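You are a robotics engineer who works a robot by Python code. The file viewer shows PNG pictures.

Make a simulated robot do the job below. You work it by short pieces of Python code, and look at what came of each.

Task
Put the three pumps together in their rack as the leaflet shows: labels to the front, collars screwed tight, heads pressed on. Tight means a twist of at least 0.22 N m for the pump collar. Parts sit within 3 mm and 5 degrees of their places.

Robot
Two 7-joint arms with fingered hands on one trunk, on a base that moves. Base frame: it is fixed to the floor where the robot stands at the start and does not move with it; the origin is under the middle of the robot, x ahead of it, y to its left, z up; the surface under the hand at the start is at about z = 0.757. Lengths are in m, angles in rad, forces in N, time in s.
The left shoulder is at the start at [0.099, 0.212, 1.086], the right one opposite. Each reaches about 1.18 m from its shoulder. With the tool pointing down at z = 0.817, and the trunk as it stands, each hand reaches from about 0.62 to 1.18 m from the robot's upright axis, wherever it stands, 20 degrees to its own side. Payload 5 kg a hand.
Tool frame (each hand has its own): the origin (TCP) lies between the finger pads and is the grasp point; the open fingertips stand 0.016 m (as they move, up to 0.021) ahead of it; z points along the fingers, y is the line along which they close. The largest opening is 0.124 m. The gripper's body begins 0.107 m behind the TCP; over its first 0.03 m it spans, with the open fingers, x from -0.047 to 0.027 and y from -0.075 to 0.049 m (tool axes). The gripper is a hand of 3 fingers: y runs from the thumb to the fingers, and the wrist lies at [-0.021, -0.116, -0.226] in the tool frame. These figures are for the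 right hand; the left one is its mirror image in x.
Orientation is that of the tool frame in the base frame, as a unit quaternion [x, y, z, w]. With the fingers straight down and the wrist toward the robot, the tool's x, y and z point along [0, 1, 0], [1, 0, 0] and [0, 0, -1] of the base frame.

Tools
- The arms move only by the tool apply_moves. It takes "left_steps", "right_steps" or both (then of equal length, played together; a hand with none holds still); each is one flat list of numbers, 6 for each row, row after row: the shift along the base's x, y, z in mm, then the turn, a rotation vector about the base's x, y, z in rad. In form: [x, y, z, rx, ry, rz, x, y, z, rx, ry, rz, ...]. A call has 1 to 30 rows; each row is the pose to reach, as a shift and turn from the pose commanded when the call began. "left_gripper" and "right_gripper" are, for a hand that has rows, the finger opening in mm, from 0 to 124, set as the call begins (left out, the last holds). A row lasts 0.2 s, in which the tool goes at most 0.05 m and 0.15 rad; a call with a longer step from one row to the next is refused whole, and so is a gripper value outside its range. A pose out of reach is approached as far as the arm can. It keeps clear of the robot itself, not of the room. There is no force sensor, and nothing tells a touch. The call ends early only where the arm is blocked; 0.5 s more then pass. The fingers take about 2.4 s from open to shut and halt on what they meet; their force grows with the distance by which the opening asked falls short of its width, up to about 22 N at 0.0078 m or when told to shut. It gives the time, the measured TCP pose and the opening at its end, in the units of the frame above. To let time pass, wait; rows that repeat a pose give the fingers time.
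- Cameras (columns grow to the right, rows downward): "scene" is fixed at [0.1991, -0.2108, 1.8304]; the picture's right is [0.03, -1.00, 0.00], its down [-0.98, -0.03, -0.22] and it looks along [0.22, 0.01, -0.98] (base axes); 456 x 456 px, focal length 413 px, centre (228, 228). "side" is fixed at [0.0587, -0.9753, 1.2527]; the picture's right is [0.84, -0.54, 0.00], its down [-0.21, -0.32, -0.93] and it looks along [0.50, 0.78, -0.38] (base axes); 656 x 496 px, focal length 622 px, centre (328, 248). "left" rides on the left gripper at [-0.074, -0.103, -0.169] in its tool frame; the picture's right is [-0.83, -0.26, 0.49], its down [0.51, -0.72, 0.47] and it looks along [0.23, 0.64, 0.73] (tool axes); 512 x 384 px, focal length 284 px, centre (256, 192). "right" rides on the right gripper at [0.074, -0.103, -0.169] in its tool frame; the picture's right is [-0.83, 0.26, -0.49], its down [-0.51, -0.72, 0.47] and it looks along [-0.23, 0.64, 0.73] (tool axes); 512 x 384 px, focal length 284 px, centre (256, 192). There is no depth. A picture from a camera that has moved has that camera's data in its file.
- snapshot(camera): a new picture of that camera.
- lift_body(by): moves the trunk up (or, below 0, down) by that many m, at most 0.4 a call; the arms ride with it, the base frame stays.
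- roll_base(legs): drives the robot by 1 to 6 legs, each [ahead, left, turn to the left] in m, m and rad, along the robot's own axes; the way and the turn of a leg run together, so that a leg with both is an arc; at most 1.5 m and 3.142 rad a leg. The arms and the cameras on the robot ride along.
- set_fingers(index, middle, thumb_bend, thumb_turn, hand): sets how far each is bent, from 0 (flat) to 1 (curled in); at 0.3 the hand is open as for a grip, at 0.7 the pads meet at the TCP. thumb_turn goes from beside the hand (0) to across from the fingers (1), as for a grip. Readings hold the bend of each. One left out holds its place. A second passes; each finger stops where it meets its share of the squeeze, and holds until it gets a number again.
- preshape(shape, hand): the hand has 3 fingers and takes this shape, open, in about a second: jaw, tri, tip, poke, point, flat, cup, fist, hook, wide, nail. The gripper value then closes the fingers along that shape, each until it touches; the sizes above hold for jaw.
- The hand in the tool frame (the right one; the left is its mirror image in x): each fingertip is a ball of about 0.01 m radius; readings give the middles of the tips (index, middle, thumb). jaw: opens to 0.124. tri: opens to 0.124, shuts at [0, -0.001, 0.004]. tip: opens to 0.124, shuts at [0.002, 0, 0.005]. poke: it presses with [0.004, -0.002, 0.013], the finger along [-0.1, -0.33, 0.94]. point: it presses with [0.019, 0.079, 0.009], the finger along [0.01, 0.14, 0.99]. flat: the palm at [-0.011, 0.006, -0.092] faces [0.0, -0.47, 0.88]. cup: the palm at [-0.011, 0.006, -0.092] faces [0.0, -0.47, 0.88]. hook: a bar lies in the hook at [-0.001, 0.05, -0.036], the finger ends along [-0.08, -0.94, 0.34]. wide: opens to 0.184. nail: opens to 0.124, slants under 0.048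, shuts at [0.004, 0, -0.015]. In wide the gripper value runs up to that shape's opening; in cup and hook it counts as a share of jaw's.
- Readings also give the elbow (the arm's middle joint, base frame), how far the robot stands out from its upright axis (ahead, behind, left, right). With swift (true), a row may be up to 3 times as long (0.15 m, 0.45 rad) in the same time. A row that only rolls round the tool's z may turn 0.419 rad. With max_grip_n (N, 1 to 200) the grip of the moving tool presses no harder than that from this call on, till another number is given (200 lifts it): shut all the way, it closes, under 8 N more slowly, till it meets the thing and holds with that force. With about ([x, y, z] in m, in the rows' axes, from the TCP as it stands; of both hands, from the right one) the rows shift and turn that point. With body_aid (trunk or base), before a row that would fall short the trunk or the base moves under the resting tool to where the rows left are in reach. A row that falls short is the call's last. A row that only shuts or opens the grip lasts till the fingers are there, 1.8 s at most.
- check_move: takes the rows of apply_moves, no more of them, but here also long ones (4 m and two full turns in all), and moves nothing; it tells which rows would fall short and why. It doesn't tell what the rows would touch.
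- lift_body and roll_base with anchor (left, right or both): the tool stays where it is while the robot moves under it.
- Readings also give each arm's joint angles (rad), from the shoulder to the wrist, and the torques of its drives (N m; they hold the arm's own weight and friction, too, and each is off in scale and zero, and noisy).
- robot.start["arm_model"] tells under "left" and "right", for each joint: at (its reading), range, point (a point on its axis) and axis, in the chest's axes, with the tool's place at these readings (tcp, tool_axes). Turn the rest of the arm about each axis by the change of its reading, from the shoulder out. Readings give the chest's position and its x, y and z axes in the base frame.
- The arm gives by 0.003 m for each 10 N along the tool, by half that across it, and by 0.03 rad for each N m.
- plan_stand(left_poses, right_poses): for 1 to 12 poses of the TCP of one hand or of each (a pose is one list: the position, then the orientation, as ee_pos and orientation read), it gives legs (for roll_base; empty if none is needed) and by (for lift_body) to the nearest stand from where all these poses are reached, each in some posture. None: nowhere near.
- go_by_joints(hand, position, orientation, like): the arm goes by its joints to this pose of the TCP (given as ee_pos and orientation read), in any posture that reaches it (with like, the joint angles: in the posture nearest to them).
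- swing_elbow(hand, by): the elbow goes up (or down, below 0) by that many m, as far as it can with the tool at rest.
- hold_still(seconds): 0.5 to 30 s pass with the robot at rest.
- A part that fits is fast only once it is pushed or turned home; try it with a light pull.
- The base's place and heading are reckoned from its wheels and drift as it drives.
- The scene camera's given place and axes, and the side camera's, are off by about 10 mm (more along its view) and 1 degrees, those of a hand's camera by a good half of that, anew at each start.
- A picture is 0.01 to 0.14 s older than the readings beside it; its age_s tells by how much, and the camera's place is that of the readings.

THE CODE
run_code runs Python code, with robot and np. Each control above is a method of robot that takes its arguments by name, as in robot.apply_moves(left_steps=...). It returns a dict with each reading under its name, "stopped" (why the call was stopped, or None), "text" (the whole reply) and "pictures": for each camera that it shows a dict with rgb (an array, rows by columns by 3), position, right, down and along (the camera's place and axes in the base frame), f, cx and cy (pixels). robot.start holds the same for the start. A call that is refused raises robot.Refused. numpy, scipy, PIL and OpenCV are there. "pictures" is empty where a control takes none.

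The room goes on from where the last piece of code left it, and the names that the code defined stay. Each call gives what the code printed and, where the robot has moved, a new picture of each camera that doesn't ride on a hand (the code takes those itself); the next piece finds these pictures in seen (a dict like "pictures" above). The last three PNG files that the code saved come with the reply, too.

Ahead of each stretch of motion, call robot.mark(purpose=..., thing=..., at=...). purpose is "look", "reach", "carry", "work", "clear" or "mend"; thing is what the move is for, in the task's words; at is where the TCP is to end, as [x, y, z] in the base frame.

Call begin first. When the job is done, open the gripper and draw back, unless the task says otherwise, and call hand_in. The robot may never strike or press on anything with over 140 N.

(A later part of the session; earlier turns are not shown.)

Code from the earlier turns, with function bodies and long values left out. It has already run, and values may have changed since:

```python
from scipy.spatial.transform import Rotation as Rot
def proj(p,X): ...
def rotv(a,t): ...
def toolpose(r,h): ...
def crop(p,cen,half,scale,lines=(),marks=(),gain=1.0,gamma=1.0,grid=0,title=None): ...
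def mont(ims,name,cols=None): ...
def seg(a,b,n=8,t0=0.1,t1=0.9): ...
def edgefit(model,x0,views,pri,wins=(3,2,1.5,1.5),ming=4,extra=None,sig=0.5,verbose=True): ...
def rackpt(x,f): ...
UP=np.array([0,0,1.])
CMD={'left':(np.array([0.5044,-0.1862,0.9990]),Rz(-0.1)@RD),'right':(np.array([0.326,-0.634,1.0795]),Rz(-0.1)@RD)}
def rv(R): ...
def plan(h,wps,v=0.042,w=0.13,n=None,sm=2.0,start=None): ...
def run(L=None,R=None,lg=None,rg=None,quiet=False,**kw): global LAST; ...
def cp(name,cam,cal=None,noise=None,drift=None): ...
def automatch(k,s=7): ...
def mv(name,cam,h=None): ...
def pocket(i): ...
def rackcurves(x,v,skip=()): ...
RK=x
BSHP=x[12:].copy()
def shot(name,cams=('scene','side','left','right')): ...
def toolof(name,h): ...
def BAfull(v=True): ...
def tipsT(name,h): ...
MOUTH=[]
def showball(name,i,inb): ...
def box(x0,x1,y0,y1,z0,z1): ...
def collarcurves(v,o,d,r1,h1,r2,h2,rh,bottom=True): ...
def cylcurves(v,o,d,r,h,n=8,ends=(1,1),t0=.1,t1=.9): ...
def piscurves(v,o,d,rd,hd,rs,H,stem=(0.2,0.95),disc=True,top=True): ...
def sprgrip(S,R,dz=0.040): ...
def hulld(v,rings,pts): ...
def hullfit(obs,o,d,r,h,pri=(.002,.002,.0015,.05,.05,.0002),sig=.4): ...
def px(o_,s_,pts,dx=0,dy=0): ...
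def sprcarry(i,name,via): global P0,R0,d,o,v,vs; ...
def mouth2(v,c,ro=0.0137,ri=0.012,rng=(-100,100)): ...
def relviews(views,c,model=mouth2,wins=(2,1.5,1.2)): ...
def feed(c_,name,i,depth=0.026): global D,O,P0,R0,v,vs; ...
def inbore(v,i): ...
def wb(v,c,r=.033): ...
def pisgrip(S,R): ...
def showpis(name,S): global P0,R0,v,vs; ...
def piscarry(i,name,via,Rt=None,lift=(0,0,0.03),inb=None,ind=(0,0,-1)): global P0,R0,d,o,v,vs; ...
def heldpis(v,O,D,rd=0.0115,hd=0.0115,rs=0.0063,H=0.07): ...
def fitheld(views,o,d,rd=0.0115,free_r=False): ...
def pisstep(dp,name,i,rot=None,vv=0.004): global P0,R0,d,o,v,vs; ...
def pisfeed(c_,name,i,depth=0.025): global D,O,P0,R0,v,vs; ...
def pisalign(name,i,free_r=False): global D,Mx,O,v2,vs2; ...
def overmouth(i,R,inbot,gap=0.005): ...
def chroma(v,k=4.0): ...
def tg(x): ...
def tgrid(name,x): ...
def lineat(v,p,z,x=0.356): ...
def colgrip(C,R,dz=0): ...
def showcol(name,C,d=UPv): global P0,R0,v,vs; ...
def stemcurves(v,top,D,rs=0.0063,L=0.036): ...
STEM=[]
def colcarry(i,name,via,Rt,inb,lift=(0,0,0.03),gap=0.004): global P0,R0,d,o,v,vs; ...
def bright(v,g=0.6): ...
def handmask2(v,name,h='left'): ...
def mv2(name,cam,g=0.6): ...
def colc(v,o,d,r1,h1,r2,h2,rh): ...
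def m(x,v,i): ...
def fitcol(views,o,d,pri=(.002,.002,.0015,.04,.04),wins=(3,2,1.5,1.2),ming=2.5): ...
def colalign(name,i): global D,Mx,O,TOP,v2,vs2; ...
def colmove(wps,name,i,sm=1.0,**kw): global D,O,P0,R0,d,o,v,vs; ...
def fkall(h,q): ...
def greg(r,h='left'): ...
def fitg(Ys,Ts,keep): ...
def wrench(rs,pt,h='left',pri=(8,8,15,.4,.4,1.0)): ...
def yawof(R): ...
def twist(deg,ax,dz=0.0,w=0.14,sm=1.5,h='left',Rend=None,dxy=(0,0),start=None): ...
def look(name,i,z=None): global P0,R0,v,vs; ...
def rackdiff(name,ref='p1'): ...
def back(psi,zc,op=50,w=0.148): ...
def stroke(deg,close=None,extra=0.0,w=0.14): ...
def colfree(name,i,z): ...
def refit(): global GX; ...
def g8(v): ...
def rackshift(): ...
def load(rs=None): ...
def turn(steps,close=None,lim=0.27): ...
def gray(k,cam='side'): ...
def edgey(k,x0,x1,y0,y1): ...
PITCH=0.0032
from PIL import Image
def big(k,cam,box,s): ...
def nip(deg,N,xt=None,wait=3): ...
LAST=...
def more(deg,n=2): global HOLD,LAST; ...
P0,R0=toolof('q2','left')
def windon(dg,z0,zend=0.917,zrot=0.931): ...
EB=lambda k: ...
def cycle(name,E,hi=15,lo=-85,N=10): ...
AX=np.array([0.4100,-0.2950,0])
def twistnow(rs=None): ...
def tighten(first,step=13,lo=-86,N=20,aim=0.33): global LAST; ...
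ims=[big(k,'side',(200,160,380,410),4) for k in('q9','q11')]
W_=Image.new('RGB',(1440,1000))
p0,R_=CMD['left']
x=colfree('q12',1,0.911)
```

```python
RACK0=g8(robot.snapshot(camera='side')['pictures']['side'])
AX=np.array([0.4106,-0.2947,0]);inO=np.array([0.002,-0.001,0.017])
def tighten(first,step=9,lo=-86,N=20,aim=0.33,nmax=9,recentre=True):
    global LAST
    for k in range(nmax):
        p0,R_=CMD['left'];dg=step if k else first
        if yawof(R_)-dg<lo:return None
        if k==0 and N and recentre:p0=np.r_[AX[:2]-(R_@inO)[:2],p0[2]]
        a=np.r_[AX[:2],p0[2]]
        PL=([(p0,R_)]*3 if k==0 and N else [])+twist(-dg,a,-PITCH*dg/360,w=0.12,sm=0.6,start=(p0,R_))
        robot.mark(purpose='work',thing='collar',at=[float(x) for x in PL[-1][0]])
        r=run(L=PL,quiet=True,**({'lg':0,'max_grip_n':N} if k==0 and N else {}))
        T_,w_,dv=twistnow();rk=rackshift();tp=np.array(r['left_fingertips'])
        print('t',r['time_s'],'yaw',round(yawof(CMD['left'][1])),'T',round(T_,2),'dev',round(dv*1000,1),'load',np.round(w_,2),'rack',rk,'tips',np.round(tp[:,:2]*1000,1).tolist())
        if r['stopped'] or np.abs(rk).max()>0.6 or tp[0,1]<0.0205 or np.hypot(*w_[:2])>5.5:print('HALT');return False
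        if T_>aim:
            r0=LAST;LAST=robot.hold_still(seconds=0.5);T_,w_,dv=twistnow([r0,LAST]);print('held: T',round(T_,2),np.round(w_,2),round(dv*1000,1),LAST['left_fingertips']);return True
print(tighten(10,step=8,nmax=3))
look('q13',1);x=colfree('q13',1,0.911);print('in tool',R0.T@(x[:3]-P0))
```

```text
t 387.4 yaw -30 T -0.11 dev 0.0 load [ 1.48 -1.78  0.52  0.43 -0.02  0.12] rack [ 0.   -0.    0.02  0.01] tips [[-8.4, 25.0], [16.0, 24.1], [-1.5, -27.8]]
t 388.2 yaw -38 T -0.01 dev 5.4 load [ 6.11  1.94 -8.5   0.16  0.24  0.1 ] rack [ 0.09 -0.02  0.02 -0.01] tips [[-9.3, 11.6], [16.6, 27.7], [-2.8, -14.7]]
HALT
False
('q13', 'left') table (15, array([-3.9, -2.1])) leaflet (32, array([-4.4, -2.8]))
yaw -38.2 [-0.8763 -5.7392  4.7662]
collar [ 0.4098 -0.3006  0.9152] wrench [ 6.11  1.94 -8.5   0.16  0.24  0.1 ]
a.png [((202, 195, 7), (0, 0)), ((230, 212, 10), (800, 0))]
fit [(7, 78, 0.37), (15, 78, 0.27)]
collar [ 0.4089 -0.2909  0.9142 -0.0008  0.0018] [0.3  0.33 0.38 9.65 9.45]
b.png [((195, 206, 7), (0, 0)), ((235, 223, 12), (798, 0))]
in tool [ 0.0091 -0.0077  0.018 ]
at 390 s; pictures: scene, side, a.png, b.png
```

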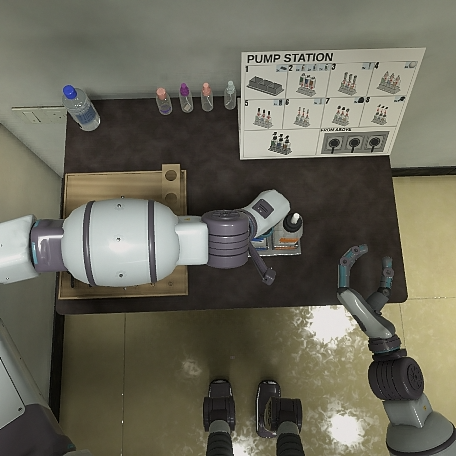

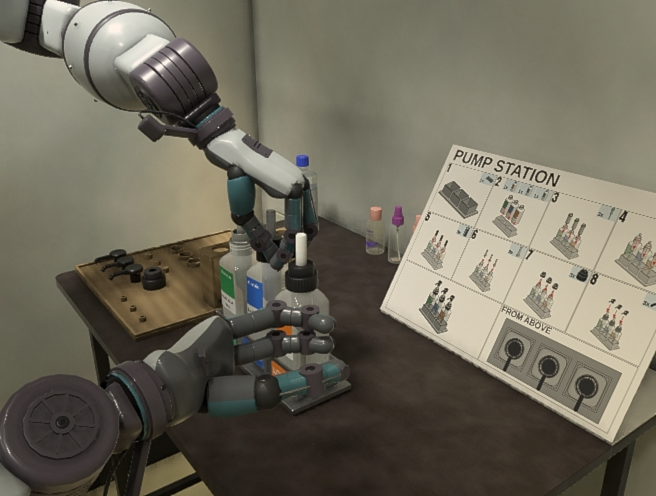

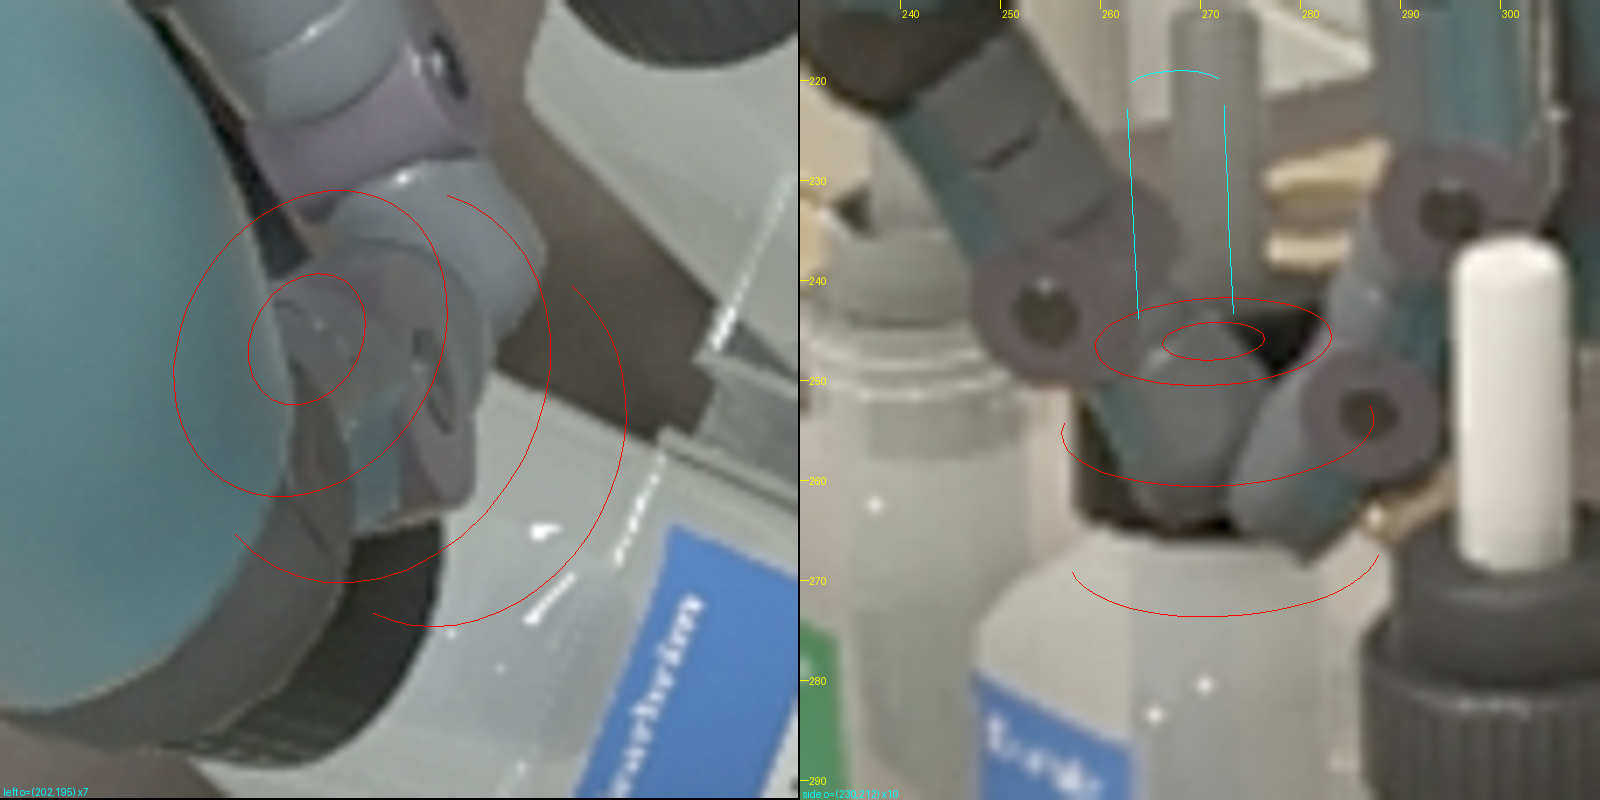

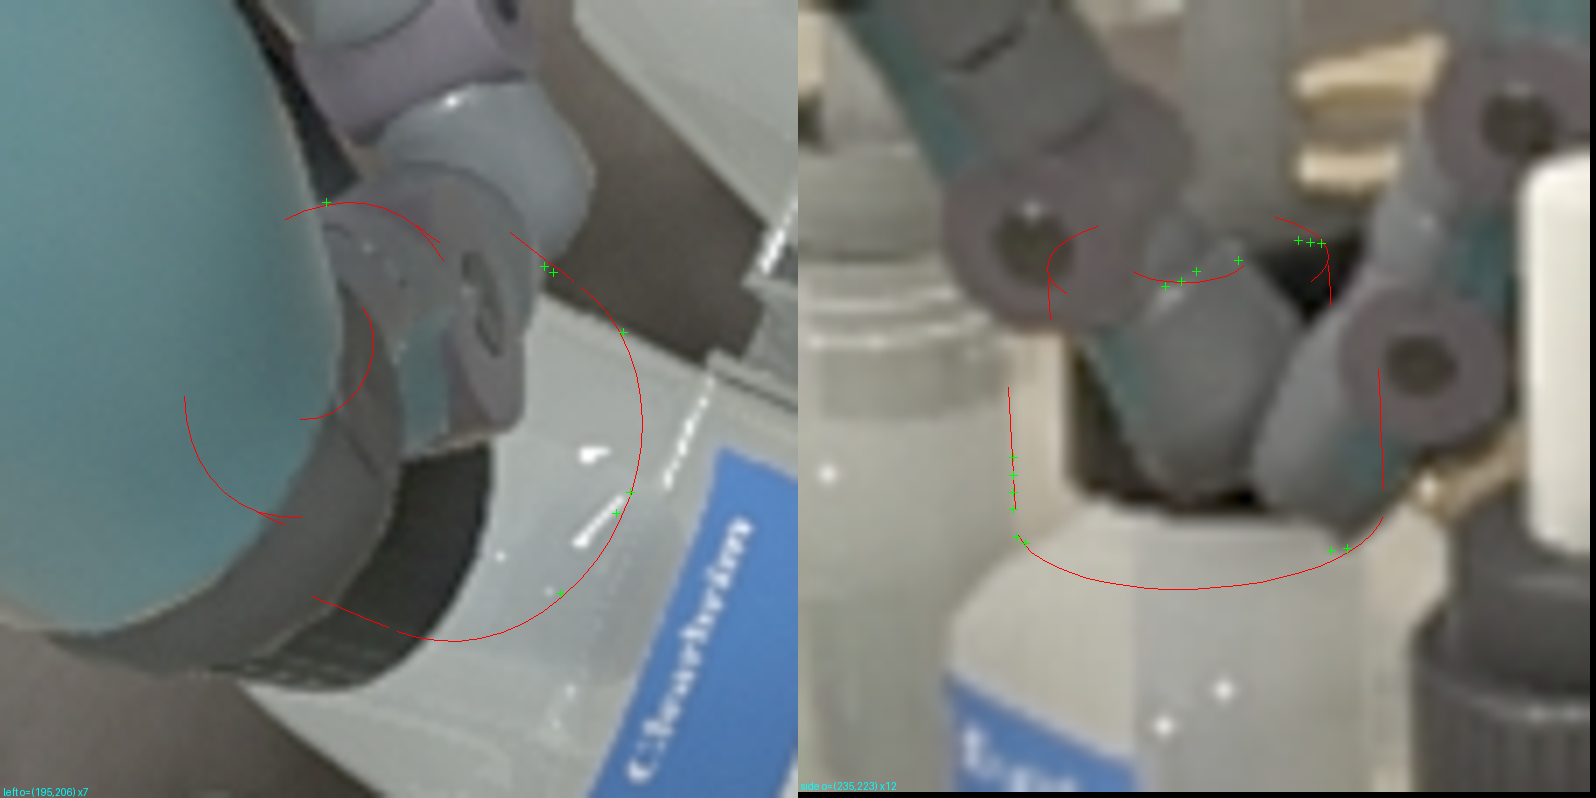

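```python
p0,R_=CMD['left']
robot.mark(purpose='mend',thing='collar',at=[float(x) for x in p0-R_[:,0]*0.004])
r=run(L=plan('left',[(p0-R_[:,0]*0.009+[0,0,0.003],None,0.009),(p0-R_[:,0]*0.002+[0,0,0.001],None,0.004)],sm=0.6),lg=48);print(np.round(load()[0],2),rackshift())
shot('q14',('scene','side','left','right'));automatch(('q14','left'));BAfull(None)
ims=[big(k,'side',(200,180,380,430),4) for k in('q12','q14')]
W_=Image.new('RGB',(1440,1000));W_.paste(ims[0],(0,0));W_.paste(ims[1],(720,0));W_.save('a.png')
big('q14','left',(0,0,512,384),3).save('b.png')
```

```text
left t 391.4 pos [ 0.4091 -0.2977  0.928 ] dev mm [ 0.2  0.8 -0.5] mrad [-3. -4.  6.] w 0.046 q [1.724, 0.785, -1.716, 2.238, 0.728, -1.031, 1.016] elb [0.2587, 0.2217, 1.2229]
   tips [[-0.0083, 0.0344, 0.0049], [0.0162, 0.0337, 0.0056], [0.0005, -0.0351, 0.0037]] bend [0.54, 0.55, 0.55, 1.0] tq [35.89, 3.8, 16.28, 9.12, -1.1, 0.53, -0.07]
[ 0.35  0.71  2.59  0.    0.35 -0.15] [ 0.87 -4.84 -0.65 -4.73]
('q14', 'left') table (16, array([-1.2, -1.8])) leaflet (30, array([-1. , -2.3]))
at 391 s; pictures: scene, side, a.png, b.png
```

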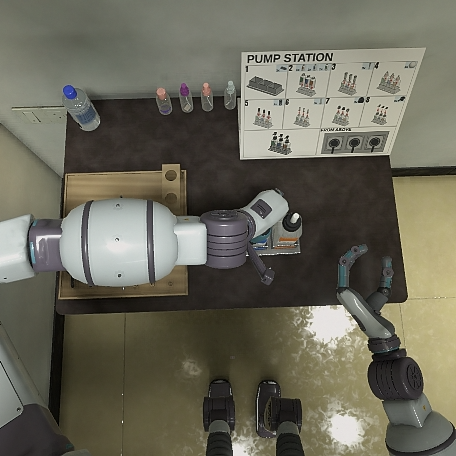

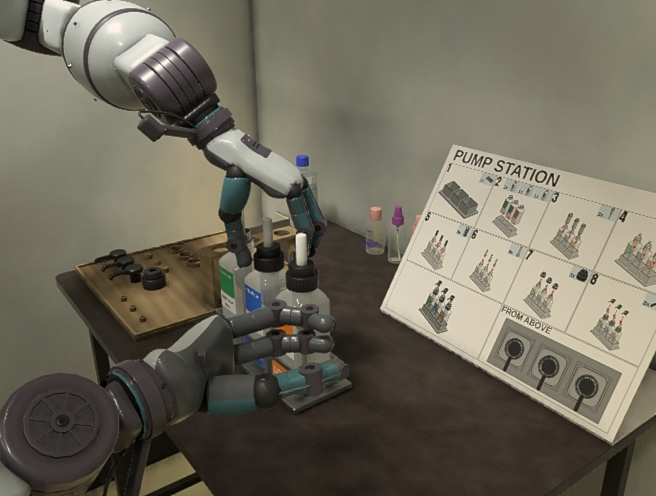

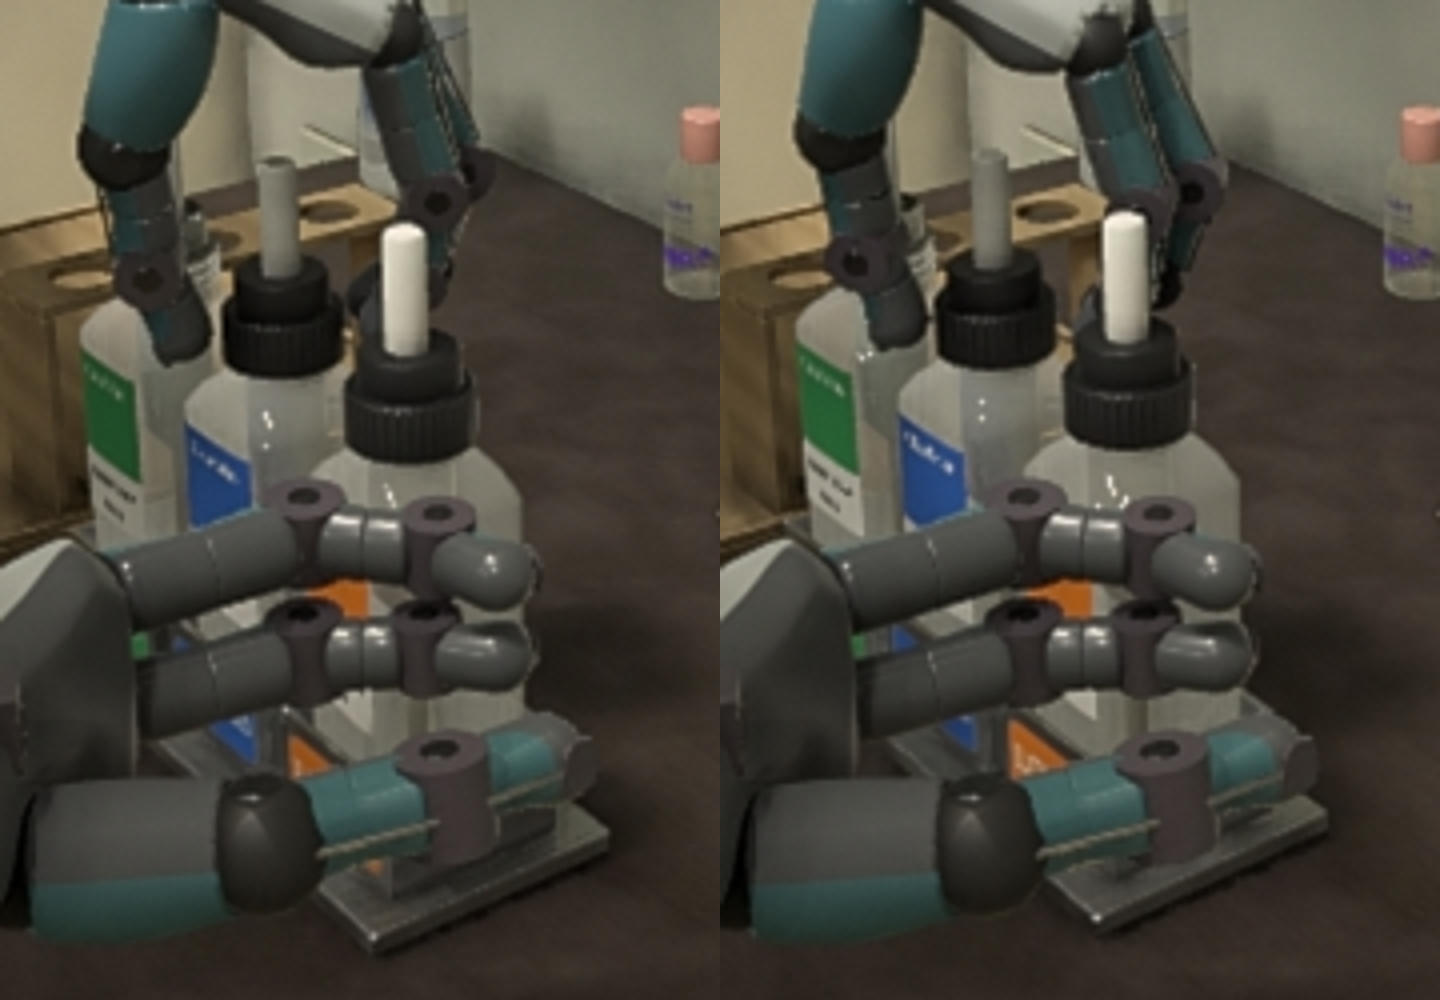

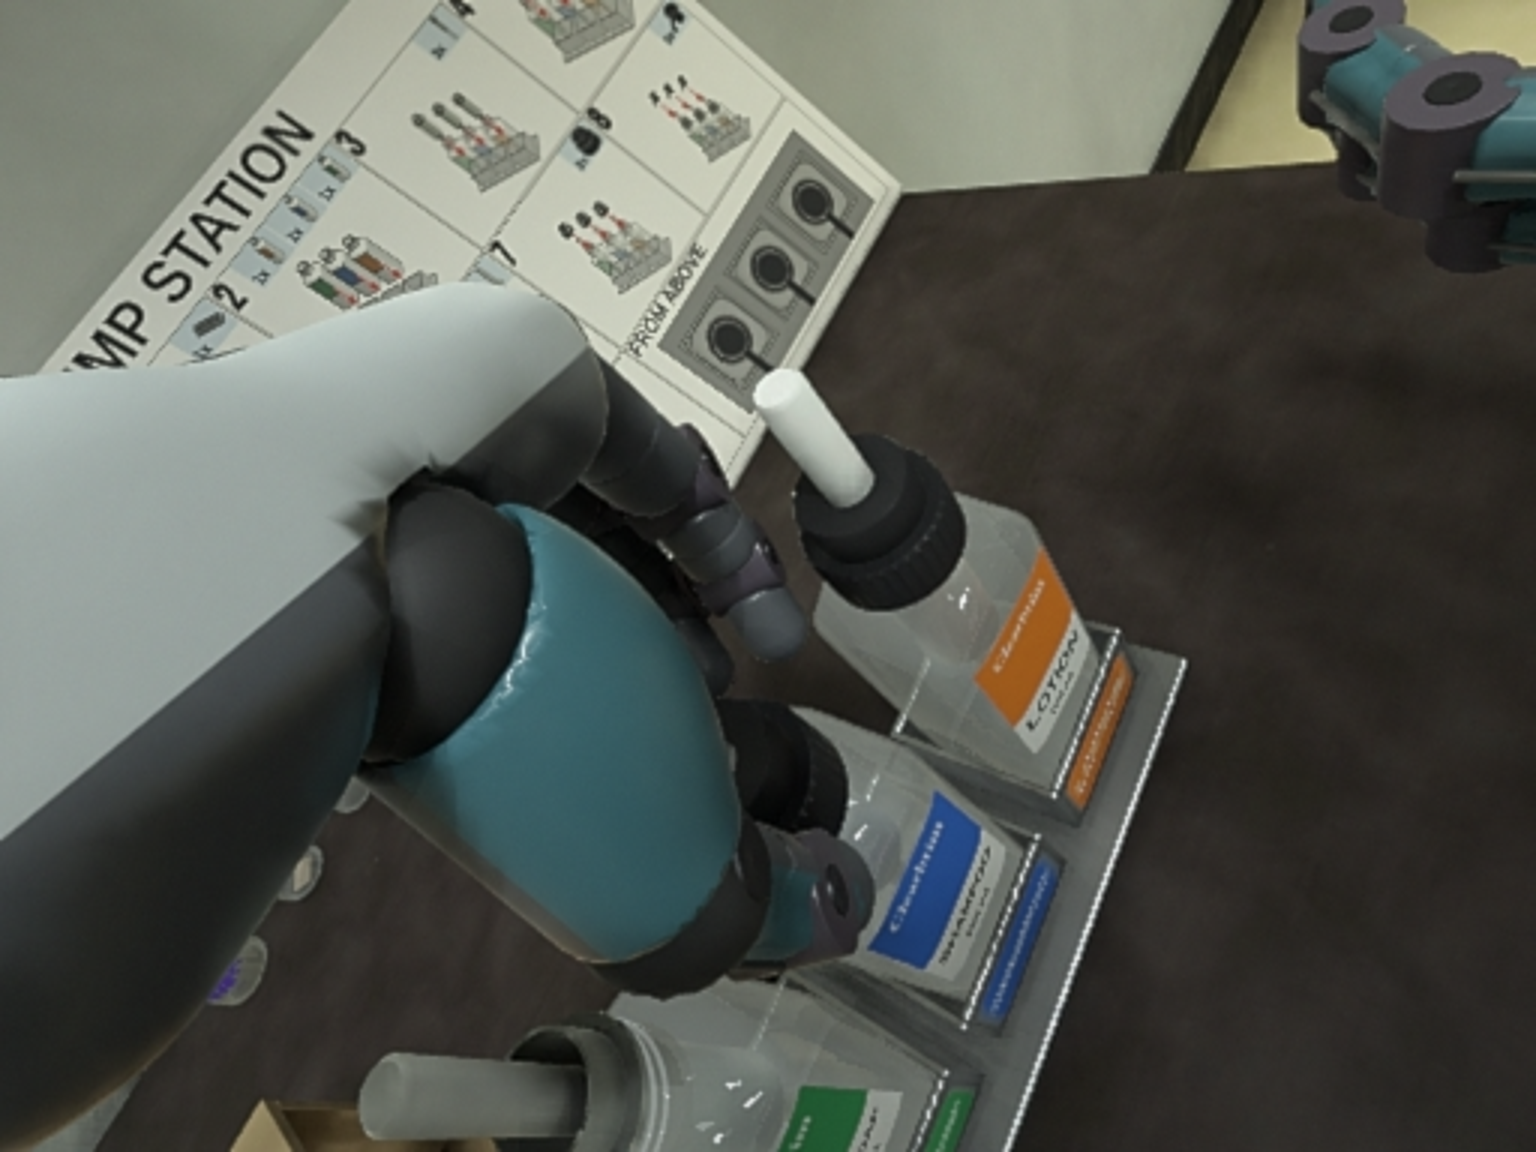

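```python
RK_old=RK.copy()
vl=mv('q14','left');vsd=cp('q14','side');vsc=cp('q14','scene');vr=mv('q14','right')
def rackm(x,v,i):
    out=[]
    for a in 'gbo':
        c=[rackpt(x,a+b) for b in['FL','FR']];out.append((seg(c[0],c[1],12),2))
    if v['cam']=='left':
        out.append((seg(rackpt(x,'rackFL'),rackpt(x,'rackFR'),30),2))
    return out
x0=RK_old+[0.002,0.008,0.04,0,0,0,0,0,0]
mont([crop(vl,(330,290),(90,90),5,[c for c,_ in rackcurves(x0,vl)]+[np.array([rackpt(x0,'rack'+s) for s in('FL','FR','BR','BL','FL')])],gamma=.7,grid=10),
      crop(vsd,(300,370),(64,64),7,[c for c,_ in rackcurves(x0,vsd)]+[np.array([rackpt(x0,'rack'+s) for s in('FL','FR','BR','BL','FL')])],gamma=.7,grid=10)],'a.png')
mont([crop(vr,(200,50),(90,60),5,[c for c,_ in rackcurves(x0,vr)]+[np.array([rackpt(x0,'rack'+s) for s in('FL','FR','BR','BL','FL')])],gamma=.7,grid=10),
      crop(vsc,(275,235),(40,30),10,[c for c,_ in rackcurves(x0,vsc)]+[np.array([rackpt(x0,'rack'+s) for s in('FL','FR','BR','BL','FL')])],gamma=.7,grid=10)],'b.png')
```

```text
a.png [((240, 200, 5), (0, 0)), ((236, 306, 7), (900, 0))]
b.png [((110, -10, 5), (0, 0)), ((235, 205, 10), (900, 0))]
at 391 s; pictures: a.png, b.png
```

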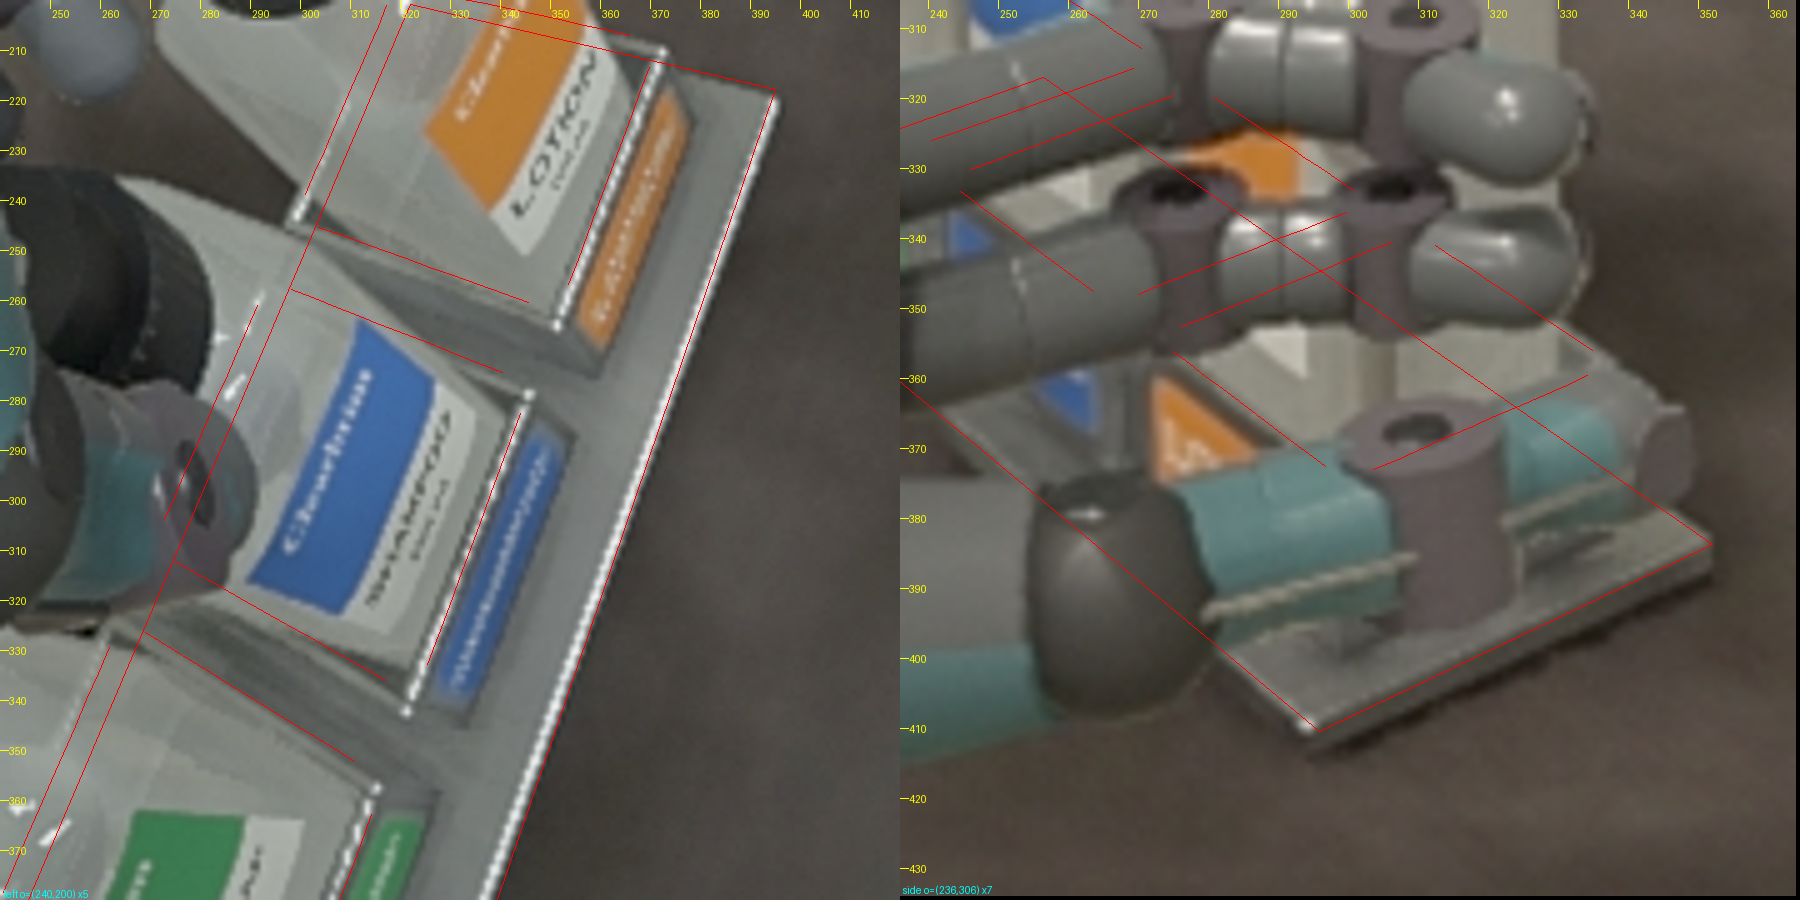

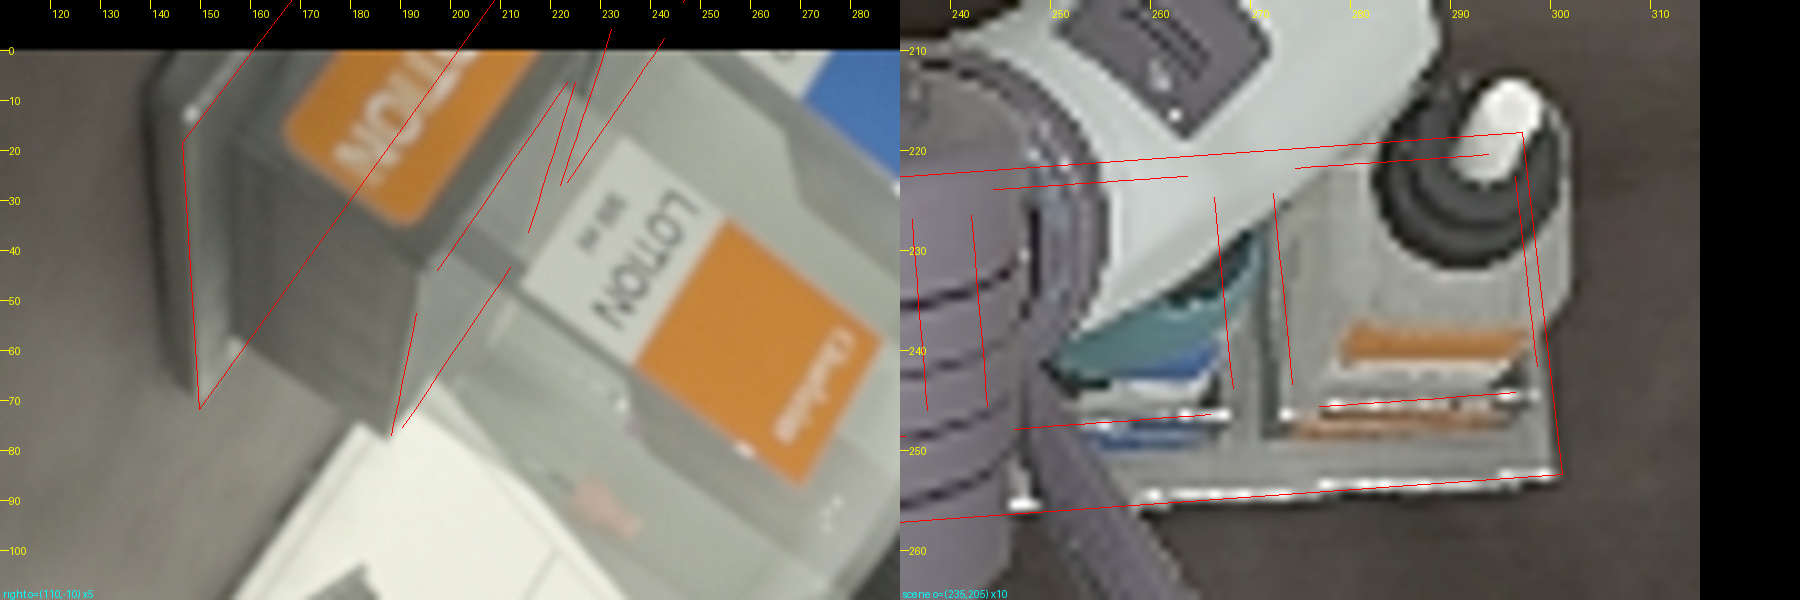

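```python
from scipy.optimize import least_squares
ob=[('oFR',(372.5,210.3)),('oFL',(351.5,265)),('bFR',(345.8,279)),('bFL',(321.2,342.2)),('gFR',(315.3,357.6)),('rackFR',(395,220))]
f=lambda y:np.concatenate([proj(vl,rackpt(np.r_[y,RK_old[3:]],n))-np.array(uv) for n,uv in ob])
s=least_squares(f,x0[:3]);print(s.x,np.degrees(s.x[2]),np.round(s.fun,1))
RK=np.r_[s.x,RK_old[3:]]
def labelcurves(o,yaw,tilt=(0,0)):
    w,rc,H,rn,lw,l0,l1,wl,wb,l2=BSHP;R=Rot.from_rotvec([*tilt,0]).as_matrix()@rotv(UP,yaw)
    L=[[-wl,lw,l0],[-wl,-lw,l0],[-wl,-lw,l1],[-wl,lw,l1]]
    out=[(seg(L[k],L[(k+1)%4],12,.1,.9)@R.T+o,0) for k in range(4)]
    return out
def fitlabel(views,i,xy=None,pri=.002):
    o=np.r_[pocket(i)[:2] if xy is None else xy,RK[8]]
    x,s,T=edgefit(lambda x,v,j:labelcurves(o+x[:3],x[3]),[0,0,0,RK[2]-0.05],views,[pri,pri,.001,.1],wins=(4,3,2,1.5,1.2),ming=6)
    print(i,'off',np.round(x[:3]*1000,1),'yaw',np.degrees(x[3]).round(1),'rel rack',np.degrees(x[3]-RK[2]).round(1),'+-',np.degrees(s[3]).round(2));return o+x[:3],x[3],T
ims=[]
for i in(1,2):
    o_,yw,T=fitlabel([vl],i)
    ims.append(crop(vl,o_+[-0.028,0,0.09],(50,50),8,[c for c,_ in labelcurves(o_,yw)],marks=list(T[0]),gamma=.7))
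mont(ims,'a.png')
print([pocket(i) for i in range(3)])
```

```text
[ 0.4125 -0.2848  0.0812] 4.654331470720719 [-0.4  0.2 -0.3 -0.2 -0.1  0.   0.4 -0.6 -0.1  0.5  0.6  0.1]
fit [(48, 48, 0.13)]
1 off [ 0.8 -0.9 -0.3] yaw 4.5 rel rack -0.2 +- 0.51
fit [(48, 48, 0.12)]
2 off [ 0.8 -0.9  1.1] yaw -0.7 rel rack -5.3 +- 0.41
a.png [((262, 249, 8), (0, 0)), ((295, 167, 8), (800, 0))]
[array([ 0.4062, -0.207 ,  0.    ]), array([ 0.4125, -0.2848,  0.    ]), array([ 0.4188, -0.3625,  0.    ])]
at 391 s; pictures: a.png
```

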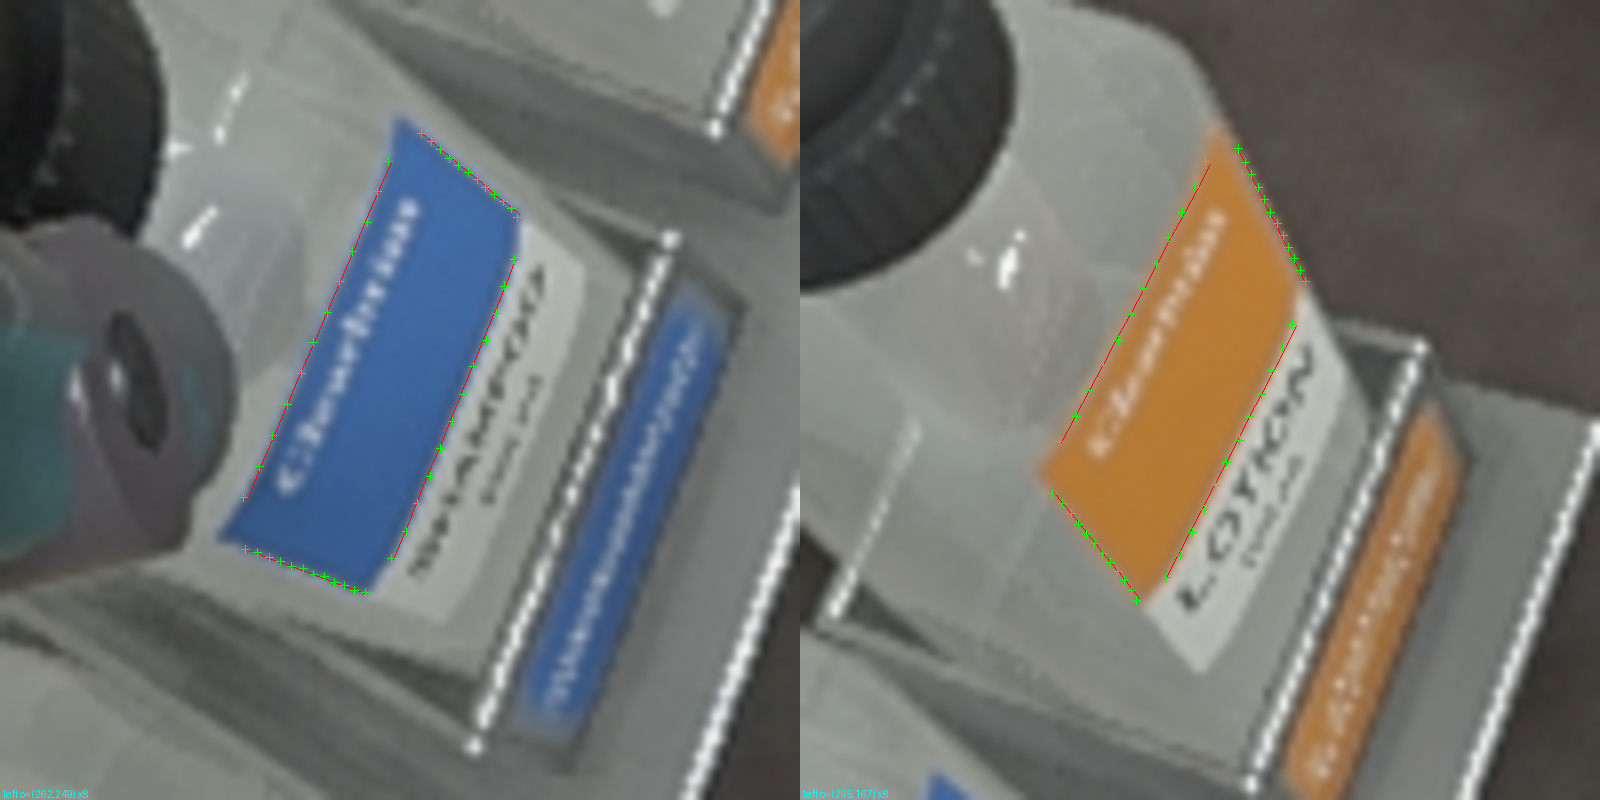

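```python
RK_new=RK.copy();RK=RK_old.copy();ims=[]
for k,i in(('k16',2),('k17',2),('k18',2),('q3',2),('q3',1),('q9',1),('q12',1),('q12',2)):
    w=mv(k,'left');print(k,end=' ')
    o_,yw,T=fitlabel([w],i)
    ims.append(crop(w,o_+[-0.028,0,0.09],(50,50),4,[c for c,_ in labelcurves(o_,yw)],marks=list(T[0]),gamma=.7))
RK=RK_new
mont(ims,'a.png',4)
```

```text
k16 fit [(47, 48, 0.1)]
2 off [ 0.5 -0.3  0.2] yaw 2.7 rel rack -0.4 +- 0.31
k17 fit [(45, 48, 0.08)]
2 off [ 0.3  0.4 -0.1] yaw -2.2 rel rack -5.2 +- 0.28
k18 fit [(40, 48, 0.38)]
2 off [-2.   3.6 -0.5] yaw 4.3 rel rack 1.2 +- 0.29
q3 fit [(47, 48, 0.09)]
2 off [ 0.7 -0.2  0.3] yaw -2.6 rel rack -5.7 +- 0.39
q3 fit [(47, 48, 0.18)]
1 off [0.4 0.9 0.2] yaw 3.2 rel rack 0.1 +- 0.53
q9 fit [(28, 48, 0.1)]
1 off [-0.1  0.1 -0. ] yaw -0.9 rel rack -4.0 +- 0.57
q12 fit [(43, 48, 0.09)]
1 off [ 1.1  1.1 -0.3] yaw 3.5 rel rack 0.5 +- 0.54
q12 fit [(41, 48, 0.18)]
2 off [-0.5 -0.5  1.3] yaw -5.1 rel rack -8.2 +- 0.61
a.png [((270, 220, 4), (0, 0)), ((272, 213, 4), (400, 0)), ((272, 209, 4), (800, 0)), ((305, 179, 4), (1200, 0)), ((294, 249, 4), (0, 400)), ((248, 259, 4), (400, 400)), ((262, 249, 4), (800, 400)), ((324, 179, 4), (1200, 400))]
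at 391 s; pictures: a.png
```

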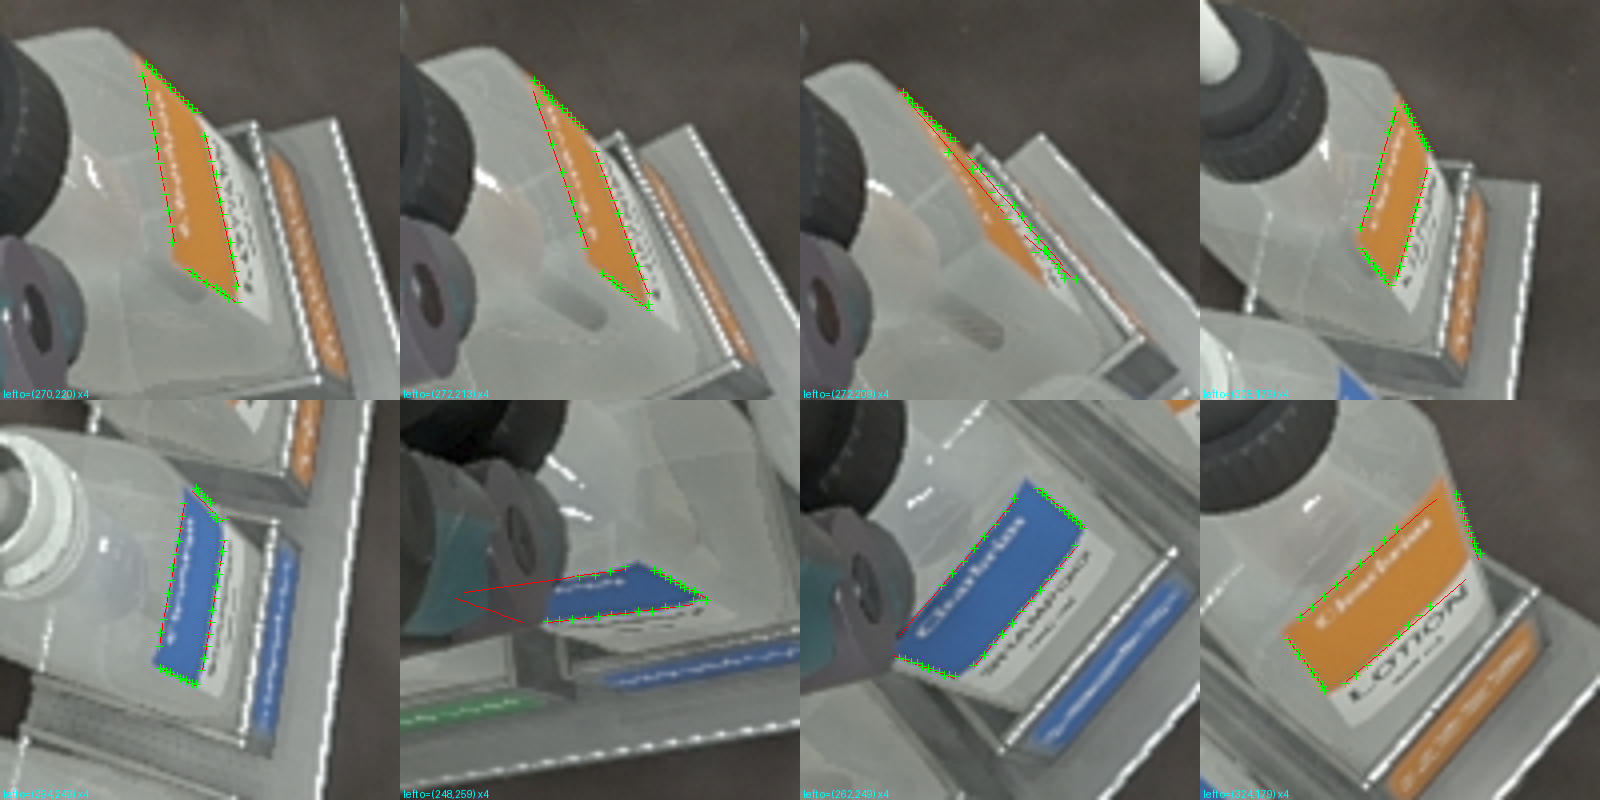

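```python
for i in range(3):MOUTH[i]=np.r_[pocket(i)[:2]+[0.0008,-0.0005],0.9395];STEM[i]=np.r_[MOUTH[i][:2],0.9794]
P0,R0=toolof('q14','left');print((P0-CMD['left'][0])*1000)
x=colfree('q14',2,0.9107);MOUTH[2][:2]=x[:2];STEM[2][:2]=x[:2];Image.open('b.png').save('a.png')
x=colfree('q14',1,0.9107);MOUTH[1][:2]=x[:2];STEM[1][:2]=x[:2];print('in tool',R0.T@(x[:3]-P0))
print(MOUTH)
```

```text
[0.024  0.8323 0.2877]
fit [(74, 78, 0.15), (53, 78, 0.23)]
collar [ 0.4193 -0.3625  0.9103 -0.0069  0.0015] [0.14 0.12 0.13 6.12 5.21]
b.png [((234, 115, 7), (0, 0)), ((269, 242, 12), (798, 0))]
fit [(24, 78, 0.07), (69, 78, 0.2)]
collar [ 0.4123 -0.2859  0.9107 -0.0028 -0.0039] [0.17 0.13 0.15 7.51 6.84]
b.png [((191, 204, 7), (0, 0)), ((236, 223, 12), (798, 0))]
in tool [ 0.0114 -0.0046  0.018 ]
[array([ 0.407 , -0.2075,  0.9395]), array([ 0.4123, -0.2859,  0.9395]), array([ 0.4193, -0.3625,  0.9395])]
at 391 s; pictures: a.png, b.png
```

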